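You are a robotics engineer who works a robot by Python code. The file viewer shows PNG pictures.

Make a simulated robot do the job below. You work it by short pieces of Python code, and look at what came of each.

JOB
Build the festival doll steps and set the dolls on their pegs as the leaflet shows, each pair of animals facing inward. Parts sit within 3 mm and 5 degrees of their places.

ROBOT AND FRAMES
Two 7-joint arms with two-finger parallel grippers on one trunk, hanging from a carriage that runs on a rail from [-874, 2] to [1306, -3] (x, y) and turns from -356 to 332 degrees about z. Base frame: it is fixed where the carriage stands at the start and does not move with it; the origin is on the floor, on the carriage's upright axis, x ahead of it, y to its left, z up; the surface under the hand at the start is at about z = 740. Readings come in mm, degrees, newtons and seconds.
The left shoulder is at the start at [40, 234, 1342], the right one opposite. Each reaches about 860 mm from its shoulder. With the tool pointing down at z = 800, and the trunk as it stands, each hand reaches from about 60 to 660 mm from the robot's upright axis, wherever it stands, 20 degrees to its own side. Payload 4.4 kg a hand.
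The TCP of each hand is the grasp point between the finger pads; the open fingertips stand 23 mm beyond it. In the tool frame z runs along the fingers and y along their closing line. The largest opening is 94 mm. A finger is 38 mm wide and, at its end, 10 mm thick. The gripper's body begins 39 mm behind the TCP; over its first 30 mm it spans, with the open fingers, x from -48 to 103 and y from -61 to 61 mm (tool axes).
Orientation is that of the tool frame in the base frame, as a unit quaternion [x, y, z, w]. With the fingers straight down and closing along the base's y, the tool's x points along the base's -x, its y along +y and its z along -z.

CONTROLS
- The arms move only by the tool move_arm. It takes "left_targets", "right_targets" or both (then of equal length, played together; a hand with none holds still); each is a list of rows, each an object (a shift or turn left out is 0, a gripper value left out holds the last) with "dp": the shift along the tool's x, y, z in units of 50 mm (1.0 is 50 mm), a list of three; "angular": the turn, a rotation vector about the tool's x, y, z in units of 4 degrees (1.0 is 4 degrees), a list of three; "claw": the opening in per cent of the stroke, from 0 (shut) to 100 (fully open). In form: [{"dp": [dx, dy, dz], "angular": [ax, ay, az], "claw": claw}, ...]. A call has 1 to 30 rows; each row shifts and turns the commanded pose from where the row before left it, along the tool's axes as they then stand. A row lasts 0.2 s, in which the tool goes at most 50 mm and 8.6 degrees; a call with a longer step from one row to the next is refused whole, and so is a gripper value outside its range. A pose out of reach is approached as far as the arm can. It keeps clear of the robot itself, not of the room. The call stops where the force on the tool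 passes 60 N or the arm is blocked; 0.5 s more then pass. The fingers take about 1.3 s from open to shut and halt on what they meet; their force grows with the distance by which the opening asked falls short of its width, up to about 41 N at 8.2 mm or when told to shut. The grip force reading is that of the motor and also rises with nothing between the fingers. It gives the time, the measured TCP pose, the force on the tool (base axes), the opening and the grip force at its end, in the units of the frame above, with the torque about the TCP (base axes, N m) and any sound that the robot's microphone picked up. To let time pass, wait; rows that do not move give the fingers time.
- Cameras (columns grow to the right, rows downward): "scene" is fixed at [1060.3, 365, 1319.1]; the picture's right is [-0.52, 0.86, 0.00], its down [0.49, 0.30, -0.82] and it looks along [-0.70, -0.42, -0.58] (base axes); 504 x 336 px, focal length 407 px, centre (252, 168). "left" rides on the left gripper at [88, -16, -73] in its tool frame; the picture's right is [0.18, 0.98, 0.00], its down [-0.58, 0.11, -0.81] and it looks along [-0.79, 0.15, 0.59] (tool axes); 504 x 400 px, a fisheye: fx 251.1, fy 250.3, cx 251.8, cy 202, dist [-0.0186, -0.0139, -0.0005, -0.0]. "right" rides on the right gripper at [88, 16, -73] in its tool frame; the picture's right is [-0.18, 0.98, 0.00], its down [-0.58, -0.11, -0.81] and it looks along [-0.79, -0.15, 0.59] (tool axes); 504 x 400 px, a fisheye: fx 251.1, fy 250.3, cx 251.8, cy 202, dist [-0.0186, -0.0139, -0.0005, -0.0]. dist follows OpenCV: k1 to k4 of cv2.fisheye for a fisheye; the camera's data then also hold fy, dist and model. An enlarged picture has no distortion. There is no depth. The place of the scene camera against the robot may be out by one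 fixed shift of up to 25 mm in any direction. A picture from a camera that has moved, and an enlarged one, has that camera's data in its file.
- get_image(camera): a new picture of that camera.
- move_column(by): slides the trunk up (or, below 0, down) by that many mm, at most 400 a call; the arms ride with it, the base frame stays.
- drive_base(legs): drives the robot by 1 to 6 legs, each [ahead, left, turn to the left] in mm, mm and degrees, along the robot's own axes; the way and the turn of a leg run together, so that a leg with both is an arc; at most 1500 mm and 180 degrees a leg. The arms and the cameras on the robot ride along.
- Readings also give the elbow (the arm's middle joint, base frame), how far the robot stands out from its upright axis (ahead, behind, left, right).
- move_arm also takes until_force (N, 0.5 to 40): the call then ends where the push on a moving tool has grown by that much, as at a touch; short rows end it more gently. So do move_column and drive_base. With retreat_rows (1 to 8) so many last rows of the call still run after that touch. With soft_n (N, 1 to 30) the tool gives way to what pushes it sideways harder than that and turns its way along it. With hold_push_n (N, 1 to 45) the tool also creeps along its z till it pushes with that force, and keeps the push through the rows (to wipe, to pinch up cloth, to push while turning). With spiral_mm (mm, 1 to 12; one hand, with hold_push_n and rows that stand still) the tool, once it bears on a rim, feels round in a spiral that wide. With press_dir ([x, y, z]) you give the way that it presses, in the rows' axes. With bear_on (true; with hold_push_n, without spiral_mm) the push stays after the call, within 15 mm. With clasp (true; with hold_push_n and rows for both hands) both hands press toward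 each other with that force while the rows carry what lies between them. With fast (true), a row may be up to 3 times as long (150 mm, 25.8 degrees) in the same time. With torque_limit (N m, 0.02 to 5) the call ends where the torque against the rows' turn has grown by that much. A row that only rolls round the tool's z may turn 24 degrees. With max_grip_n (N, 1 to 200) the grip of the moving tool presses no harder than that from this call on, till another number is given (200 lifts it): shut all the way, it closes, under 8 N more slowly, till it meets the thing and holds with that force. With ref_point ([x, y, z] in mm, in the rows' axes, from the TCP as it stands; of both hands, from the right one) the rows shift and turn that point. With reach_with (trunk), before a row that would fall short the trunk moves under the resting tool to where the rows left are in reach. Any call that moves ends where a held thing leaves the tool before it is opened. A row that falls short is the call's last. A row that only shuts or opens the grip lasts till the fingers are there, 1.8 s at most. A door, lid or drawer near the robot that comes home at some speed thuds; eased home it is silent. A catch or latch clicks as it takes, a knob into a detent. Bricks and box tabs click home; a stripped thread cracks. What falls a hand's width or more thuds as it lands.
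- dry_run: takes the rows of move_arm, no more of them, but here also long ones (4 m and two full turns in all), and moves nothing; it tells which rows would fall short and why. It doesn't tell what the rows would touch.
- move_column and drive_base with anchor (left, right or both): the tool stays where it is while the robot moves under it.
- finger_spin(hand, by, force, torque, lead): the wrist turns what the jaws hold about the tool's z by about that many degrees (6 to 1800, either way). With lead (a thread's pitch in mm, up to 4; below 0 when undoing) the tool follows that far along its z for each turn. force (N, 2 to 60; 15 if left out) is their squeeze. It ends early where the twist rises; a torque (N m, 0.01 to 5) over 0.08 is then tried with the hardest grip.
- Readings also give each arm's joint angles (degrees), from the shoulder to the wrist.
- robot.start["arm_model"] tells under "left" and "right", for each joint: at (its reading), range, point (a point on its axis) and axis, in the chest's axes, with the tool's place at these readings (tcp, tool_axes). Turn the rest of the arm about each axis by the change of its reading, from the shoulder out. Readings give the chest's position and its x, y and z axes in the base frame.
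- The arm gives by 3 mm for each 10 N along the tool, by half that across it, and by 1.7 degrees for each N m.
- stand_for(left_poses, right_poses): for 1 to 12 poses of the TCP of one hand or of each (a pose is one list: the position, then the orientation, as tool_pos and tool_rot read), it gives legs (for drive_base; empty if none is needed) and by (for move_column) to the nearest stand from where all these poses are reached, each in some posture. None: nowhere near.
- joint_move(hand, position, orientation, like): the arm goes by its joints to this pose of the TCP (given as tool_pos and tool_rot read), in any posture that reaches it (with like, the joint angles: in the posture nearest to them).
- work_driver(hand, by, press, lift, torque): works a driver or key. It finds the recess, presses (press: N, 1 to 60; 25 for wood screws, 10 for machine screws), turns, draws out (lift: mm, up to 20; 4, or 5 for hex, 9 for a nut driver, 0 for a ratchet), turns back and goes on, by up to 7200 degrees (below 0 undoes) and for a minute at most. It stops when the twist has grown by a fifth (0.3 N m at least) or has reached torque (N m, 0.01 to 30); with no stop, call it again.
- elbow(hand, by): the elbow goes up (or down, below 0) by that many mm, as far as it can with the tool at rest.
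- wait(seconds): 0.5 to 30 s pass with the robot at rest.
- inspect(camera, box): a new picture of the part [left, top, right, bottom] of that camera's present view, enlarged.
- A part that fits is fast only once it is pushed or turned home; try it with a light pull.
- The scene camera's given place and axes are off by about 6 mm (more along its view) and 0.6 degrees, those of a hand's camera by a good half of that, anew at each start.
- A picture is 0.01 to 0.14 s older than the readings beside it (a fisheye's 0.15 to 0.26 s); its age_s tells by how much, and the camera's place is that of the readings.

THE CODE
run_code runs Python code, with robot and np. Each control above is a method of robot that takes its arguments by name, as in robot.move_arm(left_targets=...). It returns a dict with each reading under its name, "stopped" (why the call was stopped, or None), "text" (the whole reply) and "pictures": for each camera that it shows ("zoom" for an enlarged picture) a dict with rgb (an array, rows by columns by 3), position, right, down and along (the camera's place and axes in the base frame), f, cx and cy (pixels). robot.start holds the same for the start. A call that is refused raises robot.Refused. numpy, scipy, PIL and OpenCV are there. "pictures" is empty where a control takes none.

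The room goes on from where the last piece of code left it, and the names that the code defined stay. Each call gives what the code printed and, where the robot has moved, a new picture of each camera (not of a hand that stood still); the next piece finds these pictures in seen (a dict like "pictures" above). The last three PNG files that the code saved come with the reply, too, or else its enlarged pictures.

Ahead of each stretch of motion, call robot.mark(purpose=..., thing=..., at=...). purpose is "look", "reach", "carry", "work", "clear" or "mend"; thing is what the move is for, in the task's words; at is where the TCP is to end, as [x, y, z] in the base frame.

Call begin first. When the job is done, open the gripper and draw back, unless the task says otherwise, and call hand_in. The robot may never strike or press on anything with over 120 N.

Request:
begin()

```text
The code runs in /workdir/runs/start0.
clock: 0.0
left_tool_pos: [508.7, 129.9, 1011.3]
left_tool_rot: [0.0, 1.0, -0.001, -0.001]
left_wrist_force: [-0.5, 0.3, 0.2]
left_ft_torque: [0.0, -0.01, -0.01]
left_finger_gap: 94.2
left_finger_force: 0.0
left_joint angles: [35.3, 16.3, -36.9, 97.5, 35.8, -115.1, 42.2]
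left_elbow: [269.6, 321.5, 1060.3]
right_tool_pos: [513.7, -293.4, 1045.8]
right_tool_rot: [0.0, 1.0, 0.0, 0.001]
right_wrist_force: [0.0, 0.2, 0.2]
right_ft_torque: [0.01, -0.04, 0.03]
right_finger_gap: 93.8
right_finger_force: 0.1
right_joint angles: [33.4, 33.4, -25.9, 100.9, 46.1, -114.9, 30.6]
right_elbow: [239.9, -426.1, 1089.0]
trunk travel left (down, up): [-479.0, 291.0]
robot x, y, heading: [0.5, -0.4, 0.1]
stands out: [567.0, 94.0, 398.0, 511.0]
chest position: [0.2, 0.1, 1342.0]
chest axes: [[1.0, 0.0, 0.0], [0.0, 1.0, 0.0], [0.0, 0.0, 1.0]]
at 0 s; pictures: scene, right, left
```

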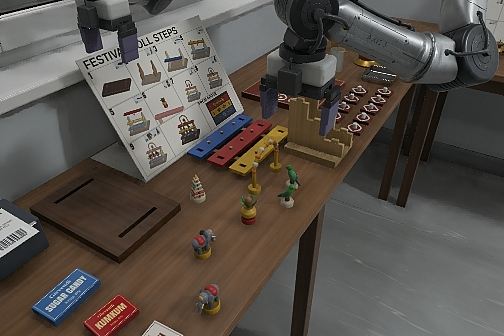

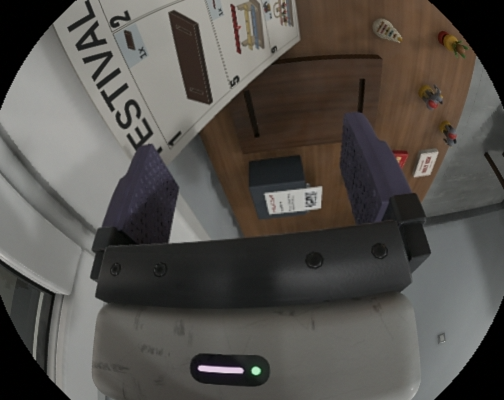

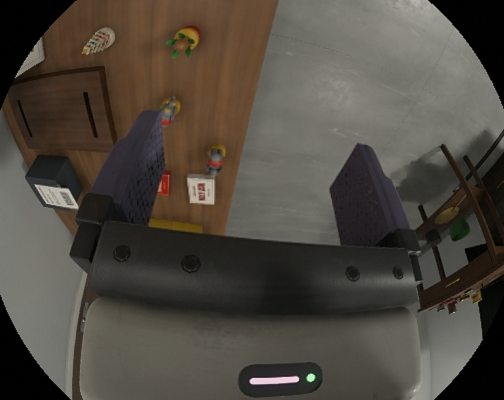

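```python
print(robot.start.keys())
for k,v in robot.start['pictures'].items():
    print(k,{a:b for a,b in v.items() if a!='rgb'})
print(robot.start['arm_model'])
r=robot.inspect(camera='scene',box=[70,10,250,190])
print({a:b for a,b in r['pictures']['zoom'].items() if a!='rgb'}, r['pictures']['zoom']['rgb'].shape)
r=robot.inspect(camera='scene',box=[170,80,370,230])
r=robot.inspect(camera='scene',box=[10,150,290,336])
```

```text
dict_keys(['stopped', 'text', 'clock', 'left_tool_pos', 'left_tool_rot', 'left_wrist_force', 'left_ft_torque', 'left_finger_gap', 'left_finger_force', 'left_joint angles', 'left_elbow', 'right_tool_pos', 'right_tool_rot', 'right_wrist_force', 'right_ft_torque', 'right_finger_gap', 'right_finger_force', 'right_joint angles', 'right_elbow', 'trunk travel left (down, up)', 'robot x, y, heading', 'stands out', 'chest position', 'chest axes', 'pictures', 'arm_model'])
scene {'position': array([1060.3,  365. , 1319.1]), 'right': array([-0.5182,  0.8553,  0.    ]), 'down': array([ 0.4949,  0.2998, -0.8156]), 'along': array([-0.6976, -0.4226, -0.5786]), 'f': 406.6, 'cx': 252.0, 'cy': 168.0, 'age_s': 0.111}
right {'position': array([ 426. , -278.2, 1117.7]), 'right': array([1.851e-01, 9.827e-01, 7.000e-04]), 'down': array([ 0.5814, -0.11  ,  0.8062]), 'along': array([ 0.7923, -0.1488, -0.5918]), 'f': 251.1, 'cx': 251.8, 'cy': 202.0, 'fy': 250.3, 'dist': array([-0.0186, -0.0139, -0.0005, -0.    ]), 'model': 'fisheye', 'age_s': 0.224}
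left {'position': array([ 422.5,  112.2, 1082.8]), 'right': array([-1.834e-01,  9.830e-01, -1.000e-04]), 'down': array([0.5829, 0.1089, 0.8052]), 'along': array([ 0.7915,  0.1476, -0.5931]), 'f': 251.1, 'cx': 251.8, 'cy': 202.0, 'fy': 250.3, 'dist': array([-0.0186, -0.0139, -0.0005, -0.    ]), 'model': 'fisheye', 'age_s': 0.227}
{'left': {'at': [35.28, 16.28, -36.94, 97.5, 35.81, -115.07, 42.21], 'range': [[-66.0, 170.0], [-23.0, 147.0], [-147.0, 147.0], [2.0, 144.0], [-164.0, 164.0], [-115.0, 115.0], [-172.0, 172.0]], 'point': [[40.0, 161.4, 0.0], [40.0, 234.3, 0.0], [102.3, 265.8, -88.0], [271.1, 321.3, -283.3], [361.2, 264.2, -262.1], [509.7, 129.5, -168.3], [509.7, 129.5, -223.3]], 'axis': [[0.0, -1.0, 0.0], [0.8163, 0.0, 0.5776], [-0.5545, -0.2803, 0.7836], [-0.3612, -0.7672, -0.53], [-0.6709, 0.6086, -0.4237], [-0.6719, -0.7407, 0.0], [0.0001, -0.0001, 1.0]], 'slides': [False, False, False, False, False, False, False], 'tcp': [509.7, 129.5, -330.3], 'tool_axes': [[-1.0, 0.0, 0.0001], [0.0, 1.0, 0.0001], [-0.0001, 0.0001, -1.0]]}, 'right': {'at': [33.41, 33.42, -25.88, 100.88, 46.09, -114.9, 30.58], 'range': [[-66.0, 170.0], [-23.0, 147.0], [-147.0, 147.0], [2.0, 144.0], [-164.0, 164.0], [-115.0, 115.0], [-172.0, 172.0]], 'point': [[40.0, -161.4, 0.0], [40.0, -234.4, 0.0], [91.6, -296.2, -78.3], [239.8, -429.2, -251.7], [340.4, -395.9, -227.5], [513.2, -293.7, -134.3], [513.2, -293.7, -189.3]], 'axis': [[0.0, -1.0, 0.0], [-0.8347, 0.0, -0.5507], [0.4596, -0.5507, -0.6967], [0.0915, -0.751, 0.6539], [0.7808, 0.4617, 0.421], [0.5087, -0.8609, 0.0007], [0.0003, -0.0006, -1.0]], 'slides': [False, False, False, False, False, False, False], 'tcp': [513.3, -293.8, -296.3], 'tool_axes': [[-1.0, 0.0, -0.0003], [0.0, 1.0, -0.0006], [0.0003, -0.0006, -1.0]]}}
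{'position': array([1060.3,  365. , 1319.1]), 'right': array([-0.5182,  0.8553,  0.    ]), 'down': array([ 0.4949,  0.2998, -0.8156]), 'along': array([-0.6976, -0.4226, -0.5786]), 'f': 759.1, 'cx': 423.7, 'cy': 294.9, 'age_s': 0.111} (336, 504, 3)
at 0 s; pictures: 002_zoom.png, 003_zoom.png, 004_zoom.png
```

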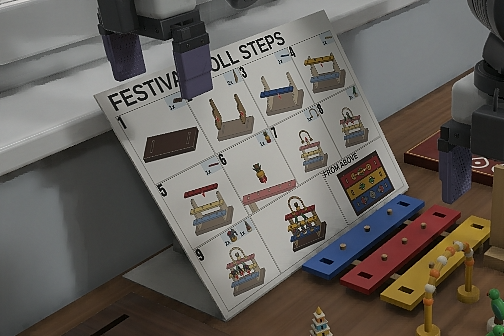

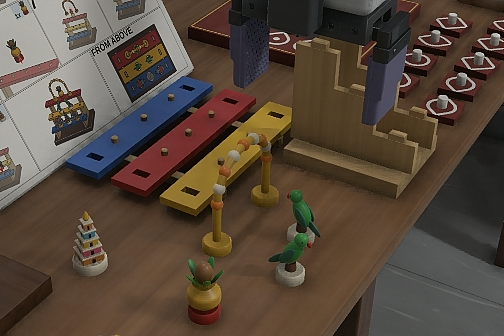

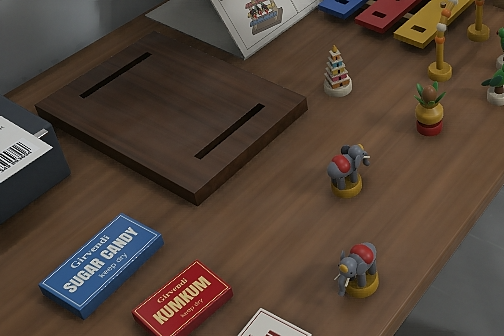

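```python
from PIL import Image
import cv2
def zoom(cam,box,name=None,up=1):
    p=robot.inspect(camera=cam,box=list(box))['pictures']['zoom']
    if name:
        im=Image.fromarray(p['rgb'])
        if up!=1: im=im.resize((int(im.width*up),int(im.height*up)),Image.LANCZOS)
        im.save(name)
    return p
def mosaic(cam,boxes,name,cols=2,up=1):
    ps=[zoom(cam,b) for b in boxes]
    h,w=ps[0]['rgb'].shape[:2]
    rows=(len(ps)+cols-1)//cols
    im=Image.new('RGB',(w*cols,h*rows))
    for i,p in enumerate(ps): im.paste(Image.fromarray(p['rgb']),((i%cols)*w,(i//cols)*h))
    if up!=1: im=im.resize((int(im.width*up),int(im.height*up)),Image.LANCZOS)
    im.save(name)
    return ps
def cb(cx,cy,w=66): return [cx-w/2,cy-w/3,cx+w/2,cy+w/3]
mosaic('scene',[cb(117,85),cb(148,71),cb(175,58),cb(197,46)],'a.png',up=1.5)
mosaic('scene',[cb(135,120),cb(167,104),cb(190,87),cb(212,75)],'b.png',up=1.5)
mosaic('scene',[cb(153,151),cb(187,128),cb(220,105),cb(220,105,40)],'c.png',up=1.5)
```

```text
at 0 s; pictures: a.png, b.png, c.png
```

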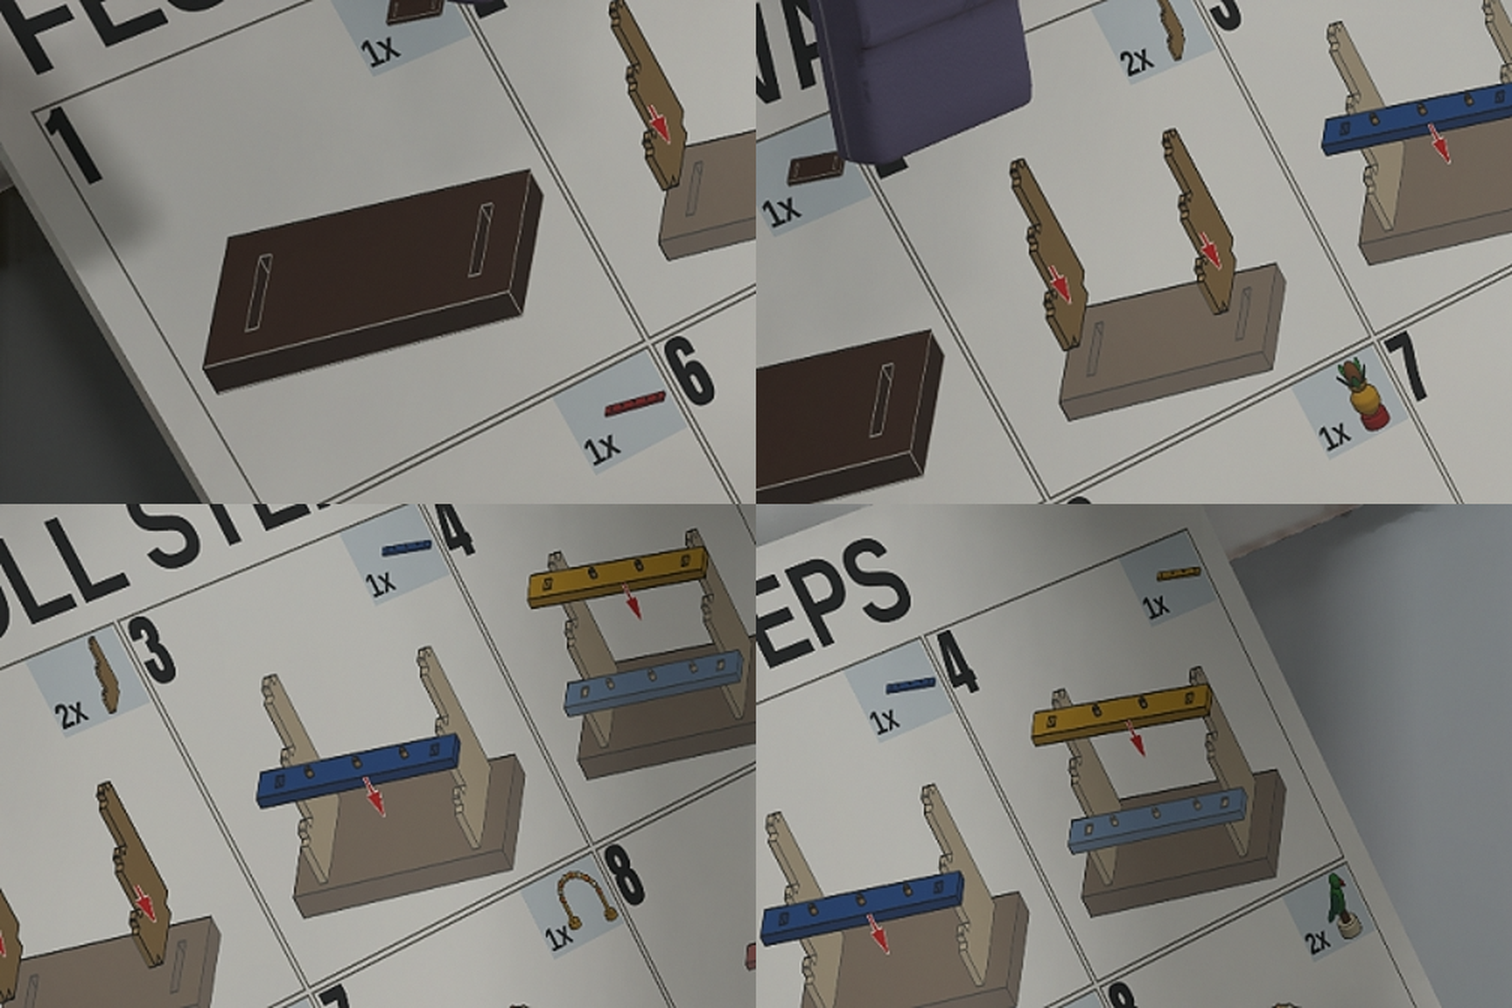

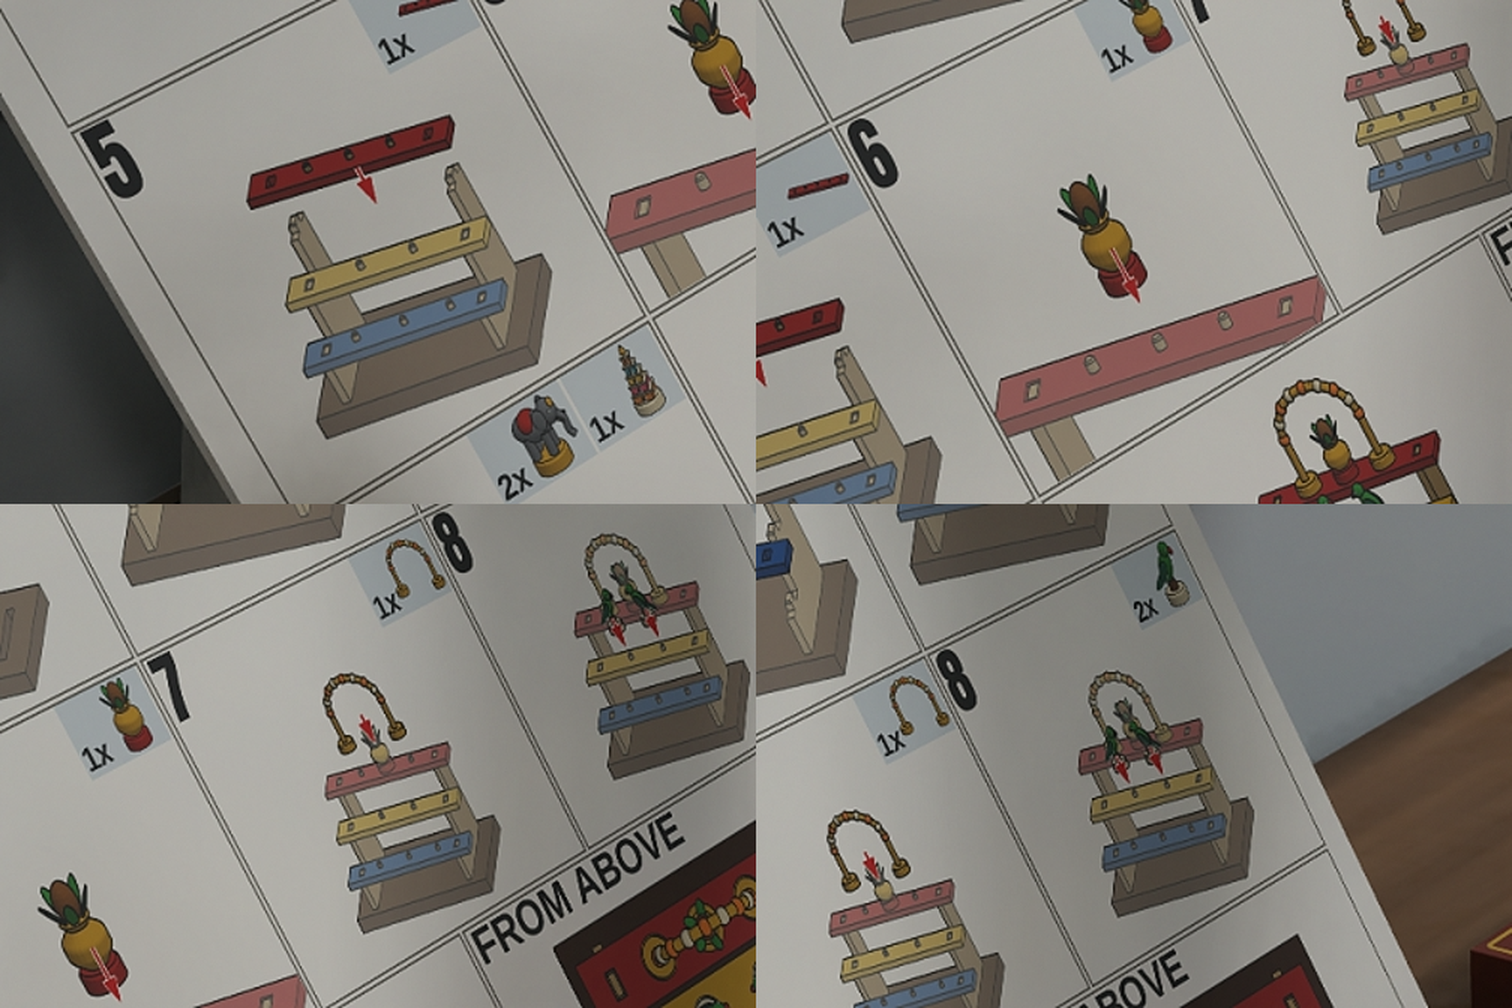

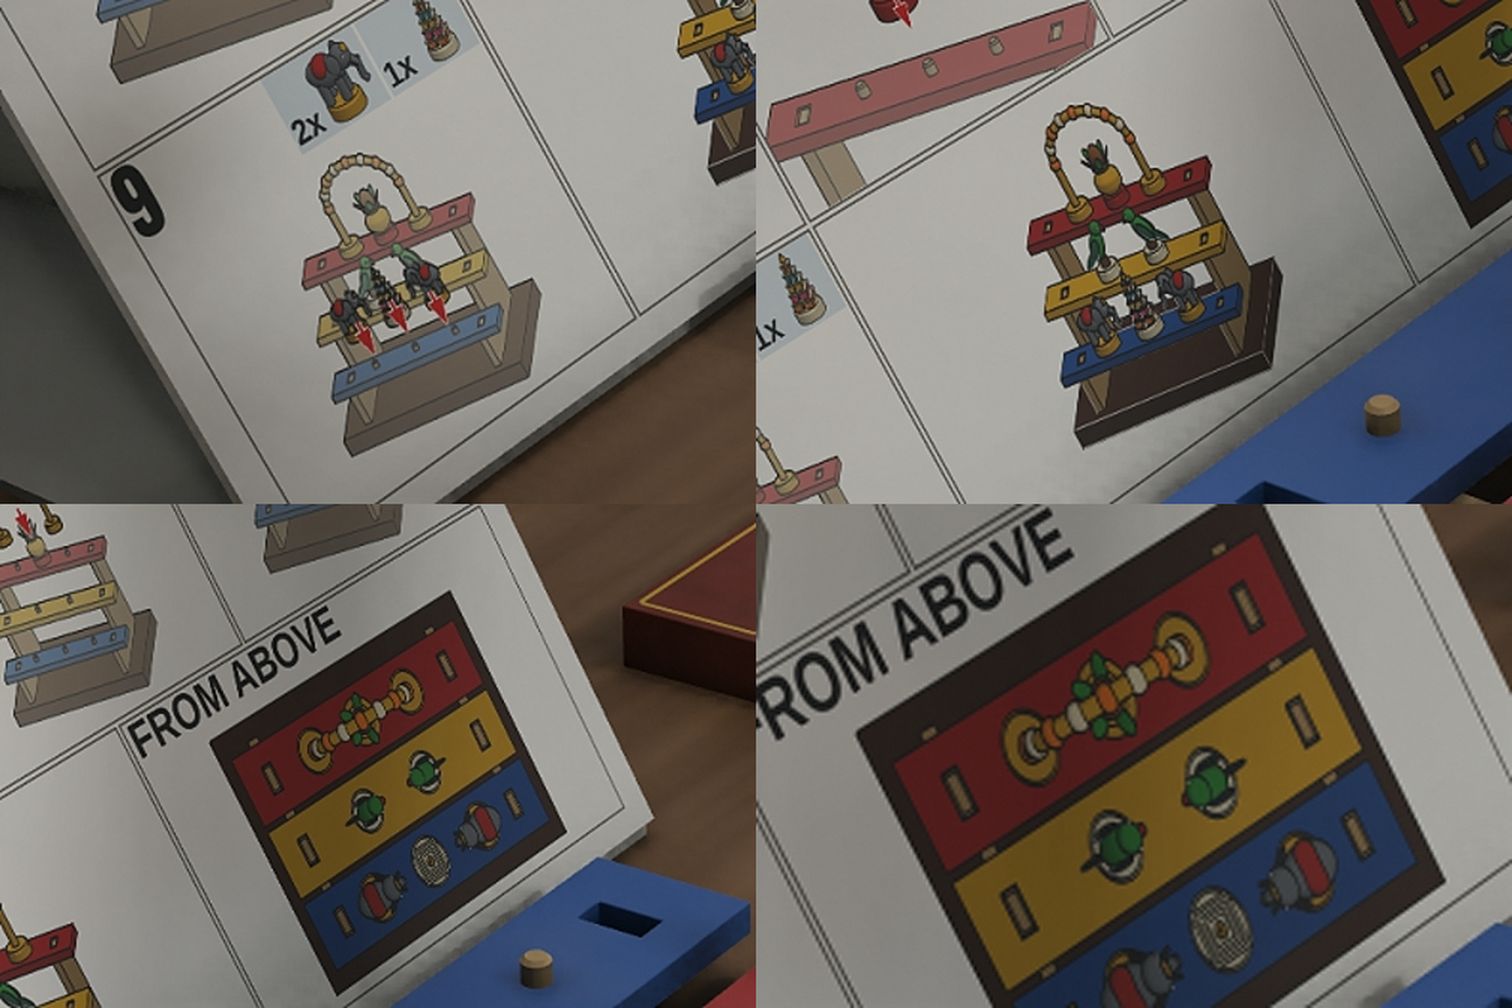

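```python
Z={}
Z['sides']=zoom('scene',cb(318,132,120),'a.png',2)
Z['planks']=zoom('scene',cb(238,145,120),'b.png',2)
Z['base']=zoom('scene',cb(105,210,170),'c.png',2)
```

```text
at 0 s; pictures: a.png, b.png, c.png
```

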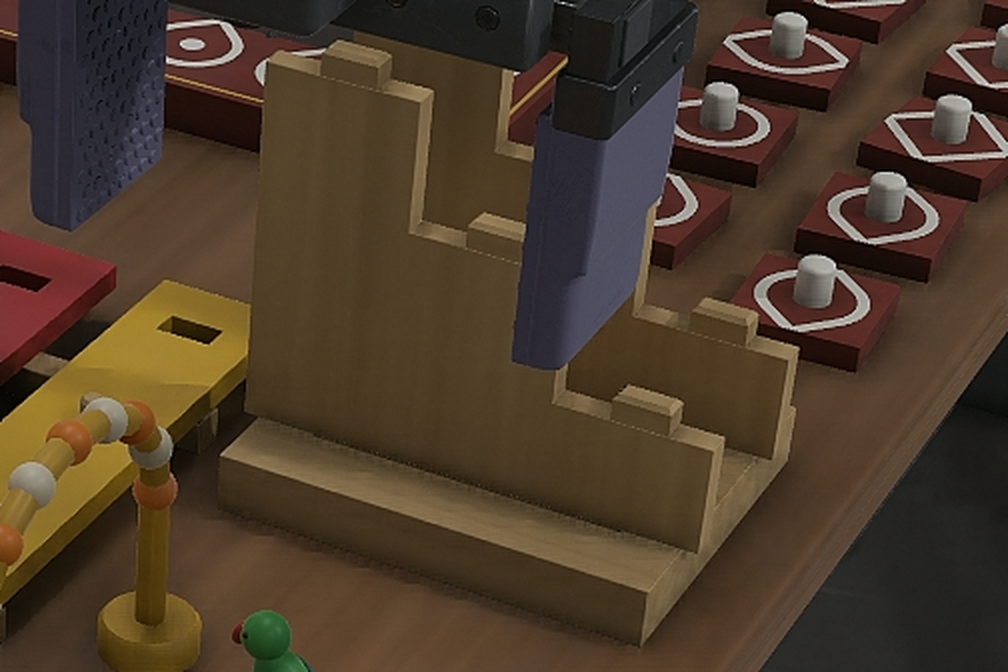

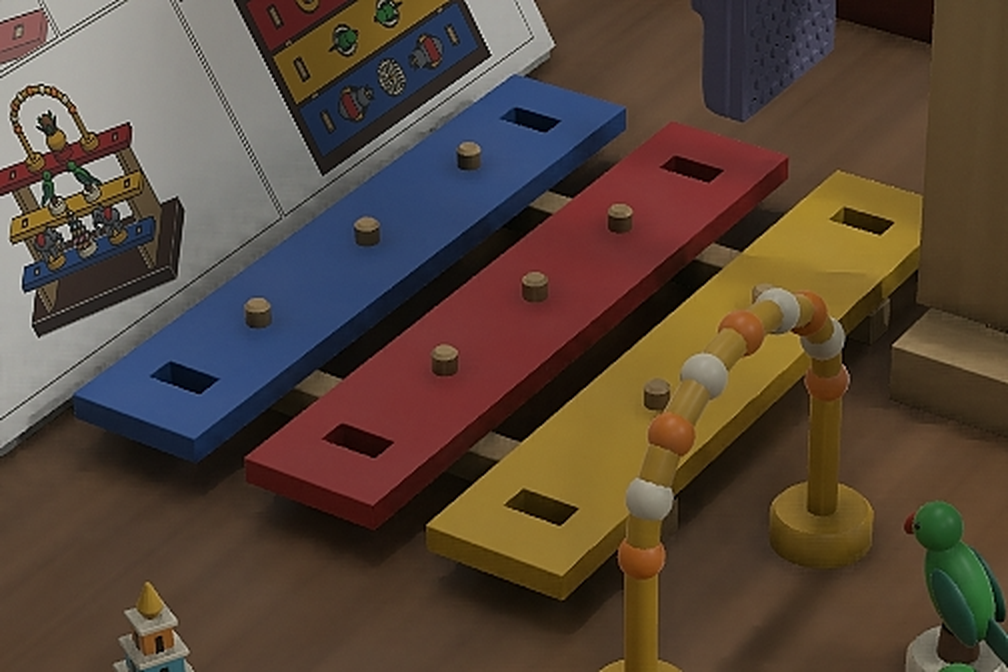

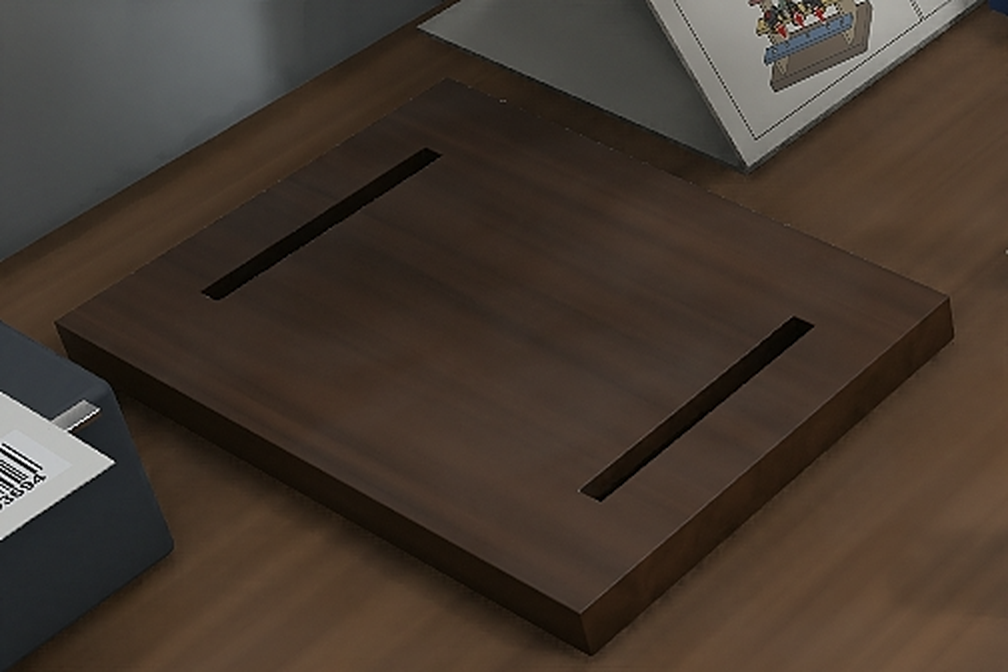

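```python
Z['d1']=mosaic('scene',[cb(265,168,100),cb(290,187,75),cb(249,208,66),cb(198,189,66),cb(204,244,66),cb(209,298,66)],'a.png',cols=3,up=1.3)
Z['rb']=zoom('right',[210,30,400,170],'b.png',2)
Z['lb']=zoom('left',[0,10,250,200],'c.png',2)
for k in ['rb','lb']: print({a:b for a,b in Z[k].items() if a!='rgb'},Z[k]['rgb'].shape)
```

```text
{'position': array([ 426. , -278.2, 1117.7]), 'right': array([1.851e-01, 9.827e-01, 7.000e-04]), 'down': array([ 0.5814, -0.11  ,  0.8062]), 'along': array([ 0.7923, -0.1488, -0.5918]), 'f': 466.8, 'cx': 95.4, 'cy': 519.8, 'age_s': 0.224} (504, 504, 3)
{'position': array([ 422.5,  112.2, 1082.8]), 'right': array([-1.834e-01,  9.830e-01, -1.000e-04]), 'down': array([0.5829, 0.1089, 0.8052]), 'along': array([ 0.7915,  0.1476, -0.5931]), 'f': 235.8, 'cx': 505.5, 'cy': 505.5, 'age_s': 0.227} (504, 504, 3)
at 0 s; pictures: a.png, b.png, c.png
```

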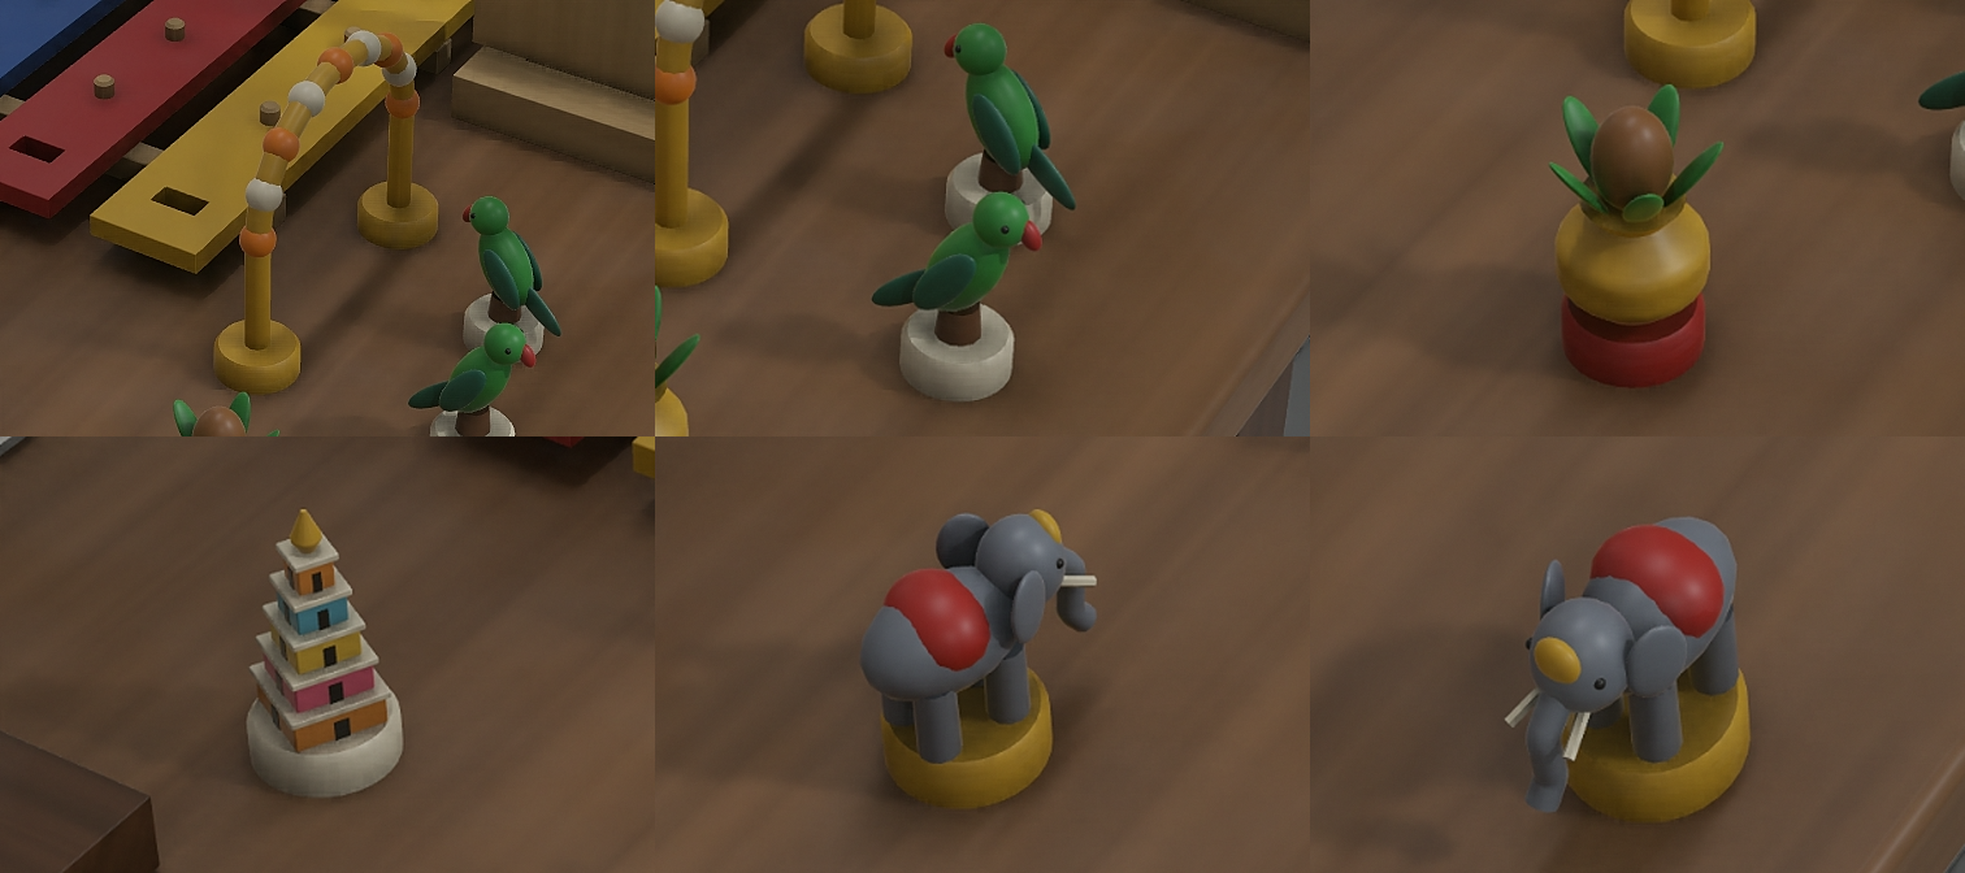

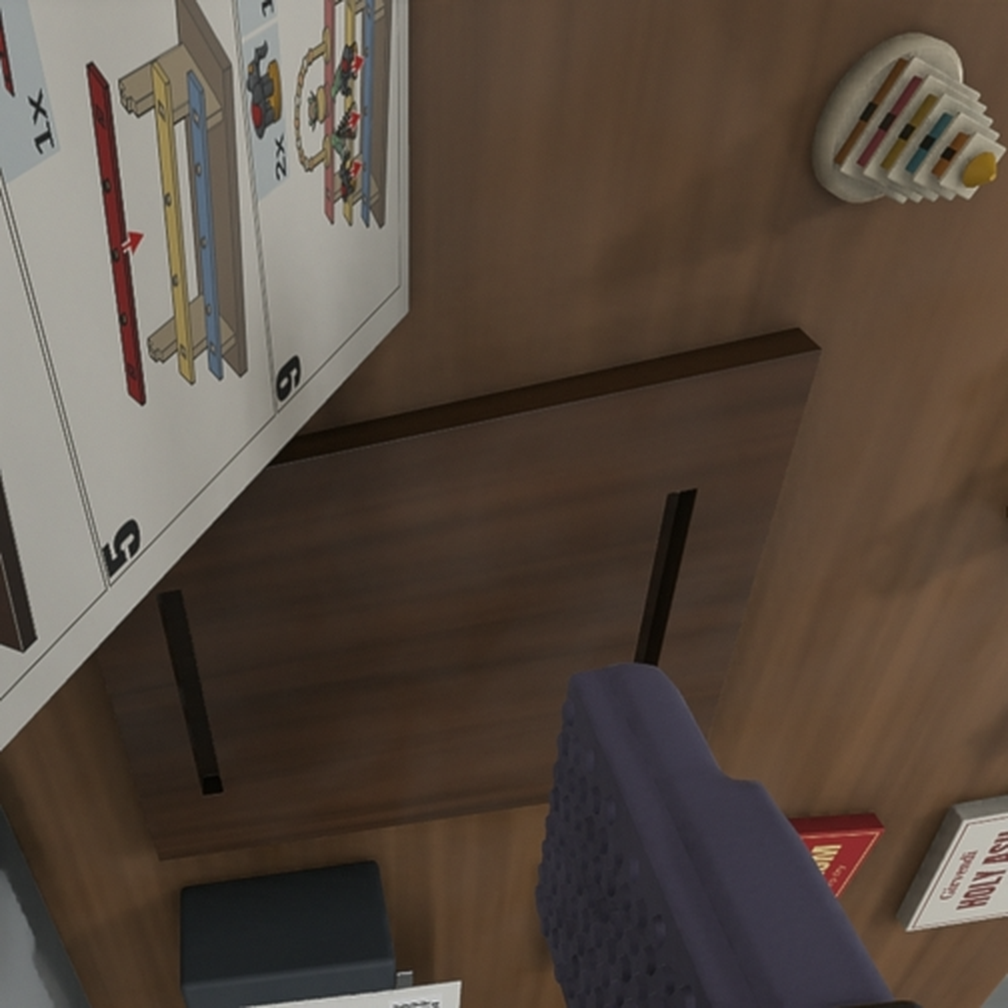

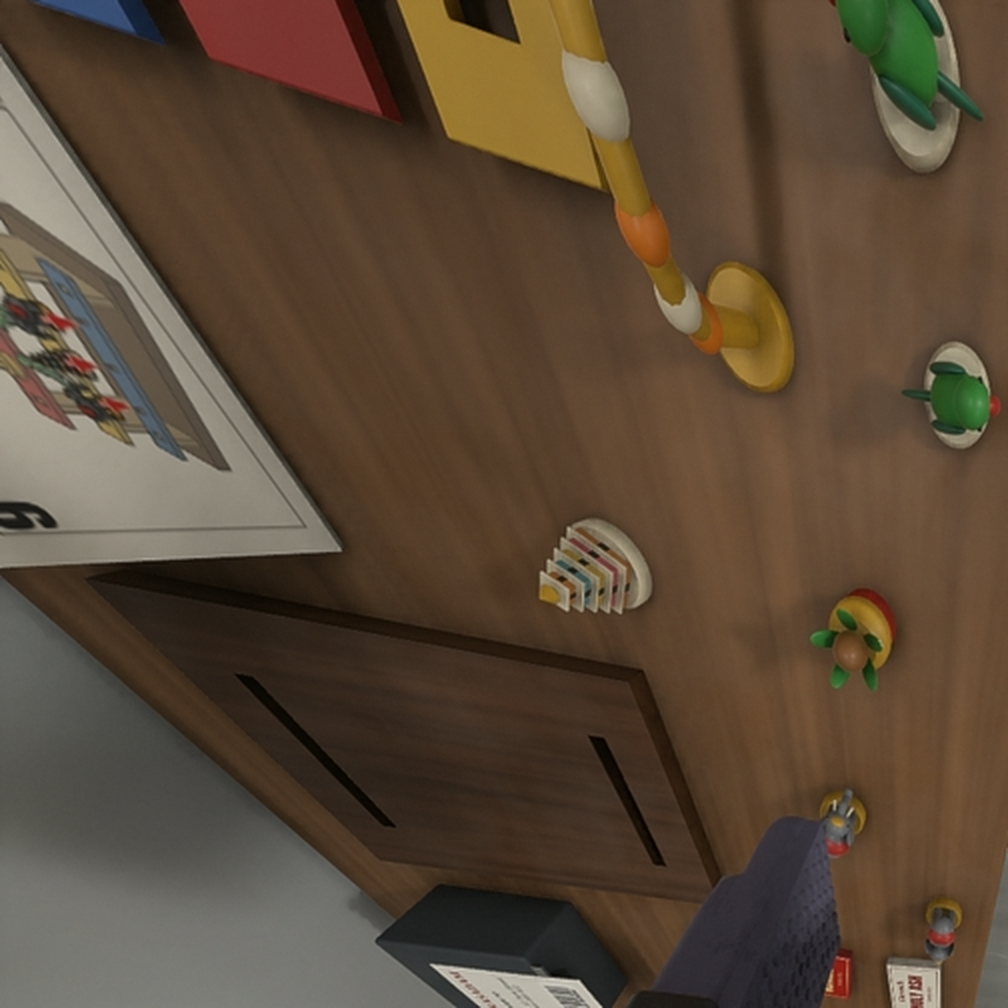

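```python
from scipy.spatial.transform import Rotation as Rot
from scipy.optimize import least_squares
np.set_printoptions(precision=2,suppress=True,linewidth=150)
def camR(p):
    R=np.array([p['right'],p['down'],p['along']],float).T
    U,_,Vt=np.linalg.svd(R); return U@Vt
def ray(p,u,v):
    x=(u-p['cx'])/p['f']; y=(v-p['cy'])/p.get('fy',p['f'])
    if p.get('model')=='fisheye':
        td=np.hypot(x,y); t=td; k=p['dist']
        for _ in range(20): t=td/(1+k[0]*t**2+k[1]*t**4+k[2]*t**6+k[3]*t**8)
        d=np.array([np.sin(t)*x/td,np.sin(t)*y/td,np.cos(t)])
    else: d=np.array([x,y,1.])
    d=camR(p)@d; return np.array(p['position'],float),d/np.linalg.norm(d)
def hit(p,u,v,z):
    o,d=ray(p,u,v); return o+d*(z-o[2])/d[2]
def proj(p,X):
    c=(np.atleast_2d(X)-p['position'])@camR(p)
    if p.get('model')=='fisheye':
        r=np.hypot(c[:,0],c[:,1]); t=np.arctan2(r,c[:,2]); k=p['dist']
        td=t*(1+k[0]*t**2+k[1]*t**4+k[2]*t**6+k[3]*t**8)
        return np.c_[p['cx']+p['f']*td*c[:,0]/r,p['cy']+p['fy']*td*c[:,1]/r]
    return np.c_[p['cx']+p['f']*c[:,0]/c[:,2],p['cy']+p['f']*c[:,1]/c[:,2]]
def tri(rays):
    A=np.zeros((3,3));b=np.zeros(3)
    for o,d in rays:
        M=np.eye(3)-np.outer(d,d);A+=M;b+=M@o
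    X=np.linalg.solve(A,b)
    return X,[round(float(np.linalg.norm(np.cross(X-o,d))),2) for o,d in rays]
def R2(k,u,v): return ray(Z[k],u/2,v/2)
print('corner',tri([R2('base',948,296),R2('rb',820,349),R2('lb',629,682)]),tri([R2('rb',820,349),R2('lb',629,682)]))
print('slotL end',tri([R2('base',814,325),R2('rb',697,490),R2('lb',603,738)]),tri([R2('rb',697,490),R2('lb',603,738)]))
print('slotR end',tri([R2('base',442,154),R2('rb',181,590),R2('lb',251,676)]),tri([R2('rb',181,590),R2('lb',251,676)]))
print('slotR far',tri([R2('base',215,300),R2('rb',223,792),R2('lb',396,826)]),tri([R2('rb',223,792),R2('lb',396,826)]))
for n,(u,v,z) in dict(c1=(948,296,756),c2=(583,613,756),c3=(55,323,756),c4=(447,78,756),b1=(955,335,740),b2=(591,655,740),s1=(814,325,756),s2=(796,316,756),s3=(580,491,756),s4=(599,501,756),t1=(442,154,756),t2=(427,147,756),t3=(200,293,756),t4=(215,300,756),leaf=(748,172,740),leafb=(417,27,740),box=(174,548,740)).items():
    print(n,hit(Z['base'],u/2,v/2,z))
for n,(u,v,z) in dict(r1=(641,643,740),r2=(219,505,740),r1t=(645,592,760),r2t=(219,456,760),s1=(698,552,760),s2=(246,411,760),s3=(772,459,760)).items():
    print(n,hit(Z['sides'],u/2,v/2,z))
for n,(u,v) in dict(b1=(75,398),b2=(193,440),b3=(626,106),b4=(514,75),r1=(246,461),r2=(374,507),r3=(789,157),r4=(671,122),y1=(426,526),y2=(560,575),y4=(838,170)).items():
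    print(n,hit(Z['planks'],u/2,v/2,762))
```

```text
corner (array([574.92, -99.22, 758.01]), [7.75, 1.88, 6.47]) (array([575.49, -95.25, 752.34]), [0.3, 0.3])
slotL end (array([ 612.53, -128.81,  759.22]), [7.32, 2.11, 5.73]) (array([ 613.01, -125.38,  754.48]), [0.47, 0.47])
slotR end (array([ 613.21, -318.47,  758.93]), [7.09, 1.43, 5.98]) (array([ 614.76, -317.74,  752.55]), [1.25, 1.25])
slotR far (array([ 714.26, -318.32,  758.53]), [8.12, 1.98, 6.49]) (array([ 716.31, -317.07,  752.31]), [1.59, 1.59])
c1 [ 572.17 -110.49  756.  ]
c2 [ 748.25 -110.12  756.  ]
c3 [ 747.9  -372.08  756.  ]
c4 [ 571.18 -371.97  756.  ]
b1 [ 573.98 -107.84  740.  ]
b2 [ 750.49 -108.55  740.  ]
s1 [ 609.14 -140.96  756.  ]
s2 [ 608.78 -149.75  756.  ]
s3 [ 711.02 -150.34  756.  ]
s4 [ 711.08 -141.65  756.  ]
t1 [ 607.73 -333.25  756.  ]
t2 [ 607.63 -341.84  756.  ]
t3 [ 710.57 -342.16  756.  ]
t4 [ 710.3  -334.22  756.  ]
leaf [ 540.33 -240.19  740.  ]
leafb [ 537.56 -433.98  740.  ]
box [ 788.58 -259.07  740.  ]
r1 [259.35 116.17 740.  ]
r2 [257.71 -23.57 740.  ]
r1t [262.54 116.19 760.  ]
r2t [261.06 -22.85 760.  ]
s1 [235.02 121.71 760.  ]
s2 [233.36 -27.8  760.  ]
s3 [175.05 122.44 760.  ]
b1 [ 415.26 -216.24  762.  ]
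b2 [ 415.06 -172.56  762.  ]
b3 [ 174.24 -170.05  762.  ]
b4 [ 175.1  -214.92  762.  ]
r1 [ 415.86 -152.79  762.  ]
r2 [ 415.82 -107.8   762.  ]
r3 [ 176.55 -105.22  762.  ]
r4 [ 176.05 -151.14  762.  ]
y1 [415.93 -89.93 762.  ]
y2 [416.22 -45.13 762.  ]
y4 [175.84 -87.1  762.  ]
at 0 s; pictures: none, as the robot has not moved
```

```python
Z['gl']=zoom('scene',cb(300,80,190),'a.png',2)
Z['gr']=zoom('scene',cb(110,34,100),'b.png',2)
Z['all']=zoom('scene',[252,0,504,168],'c.png',2)
```

```text
at 0 s; pictures: a.png, b.png, c.png
```

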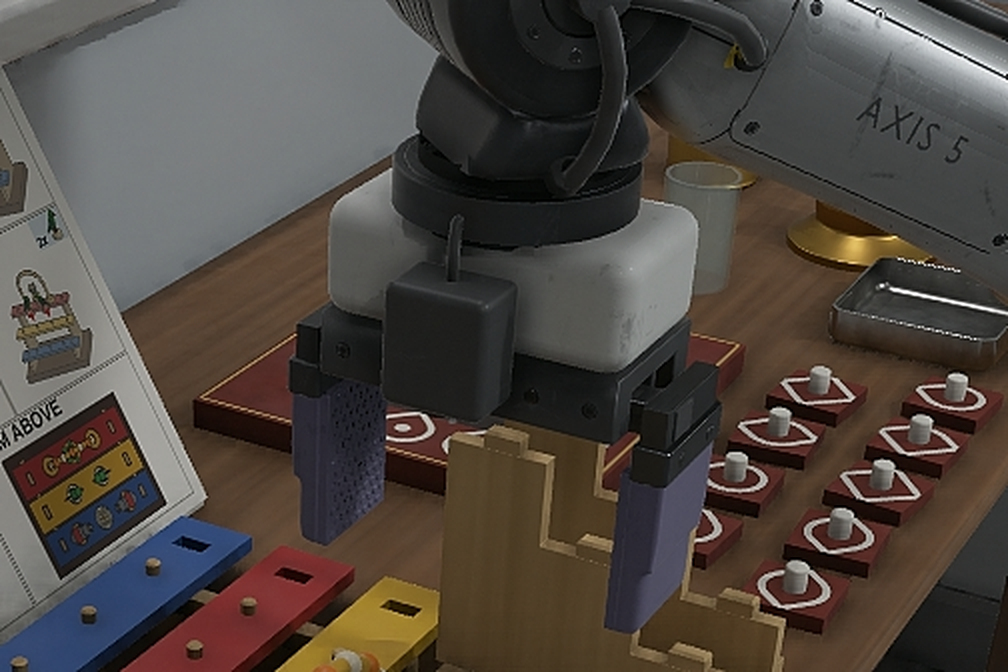

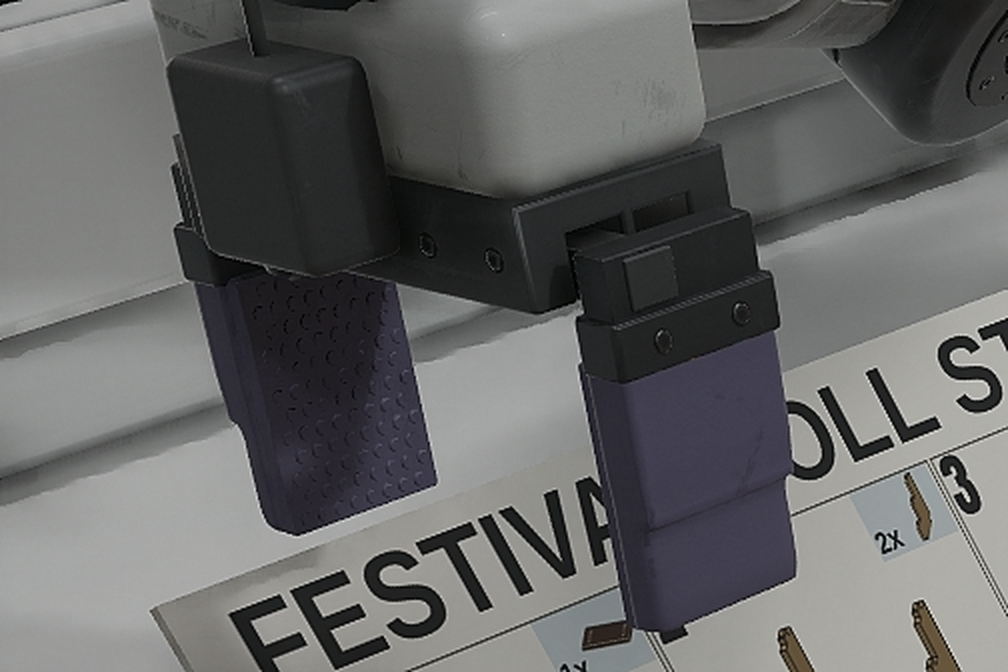

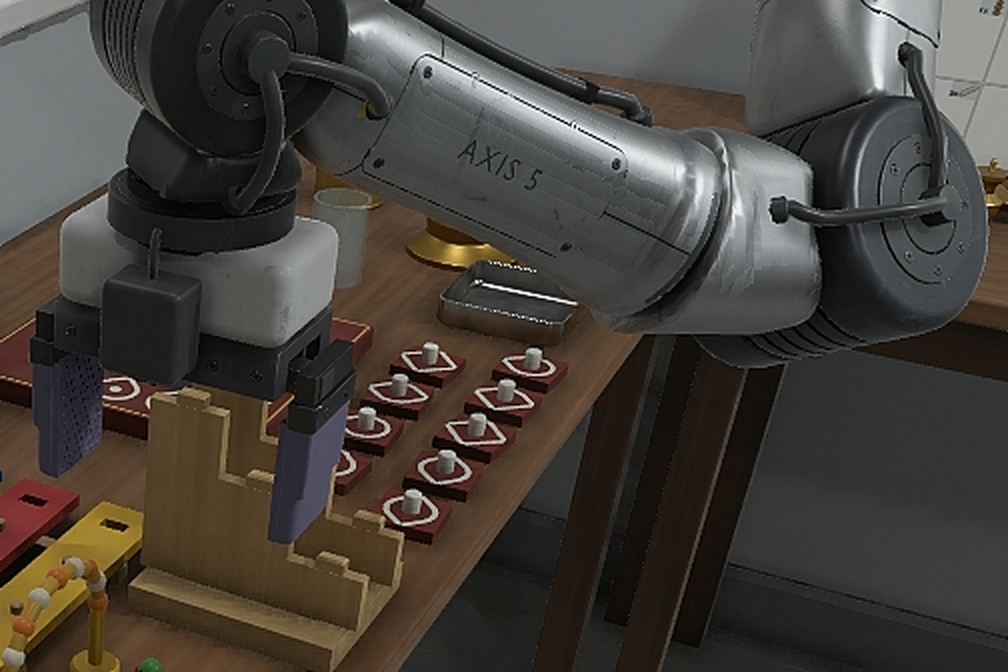

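```python
import time,pickle
def bigscene(x0=0,y0=0,nx=5,ny=6):
    im=np.zeros((336*ny,504*nx,3),np.uint8)
    for j in range(ny):
        for i in range(nx):
            p=zoom('scene',[x0+84*i,y0+56*j,x0+84*i+84,y0+56*j+56])
            im[336*j:336*j+336,504*i:504*i+504]=p['rgb']
            if i==0 and j==0: p0=dict(p)
    p0['rgb']=im; return p0
t=time.time()
S0=bigscene(); print(time.time()-t,{a:b for a,b in S0.items() if a!='rgb'})
Image.fromarray(S0['rgb']).resize((1260,1008)).save('a.png')
r=robot.get_image(camera='left'); print(r.keys(), r['text'])
p=zoom('left',[60,10,144,94]); print({a:b for a,b in p.items() if a!='rgb'},p['rgb'].shape)
p=zoom('left',[80,20,120,60],'b.png',2); print({a:b for a,b in p.items() if a!='rgb'},p['rgb'].shape)
```

```text
11.477237939834595 {'position': array([1060.3,  365. , 1319.1]), 'right': array([-0.52,  0.86,  0.  ]), 'down': array([ 0.49,  0.3 , -0.82]), 'along': array([-0.7 , -0.42, -0.58]), 'f': 2439.9, 'cx': 1512.0, 'cy': 1008.0, 'age_s': 0.111}
dict_keys(['stopped', 'text', 'taken', 'pictures']) taken
{'position': array([ 422.5,  112.2, 1082.8]), 'right': array([-0.18,  0.98, -0.  ]), 'down': array([0.58, 0.11, 0.81]), 'along': array([ 0.79,  0.15, -0.59]), 'f': 306.0, 'cx': 656.1, 'cy': 656.1, 'age_s': 0.227} (504, 504, 3)
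{'position': array([ 422.5,  112.2, 1082.8]), 'right': array([-0.18,  0.98, -0.  ]), 'down': array([0.58, 0.11, 0.81]), 'along': array([ 0.79,  0.15, -0.59]), 'f': 1017.4, 'cx': 1186.7, 'cy': 1251.6, 'age_s': 0.227} (504, 504, 3)
at 0 s; pictures: a.png, b.png
```

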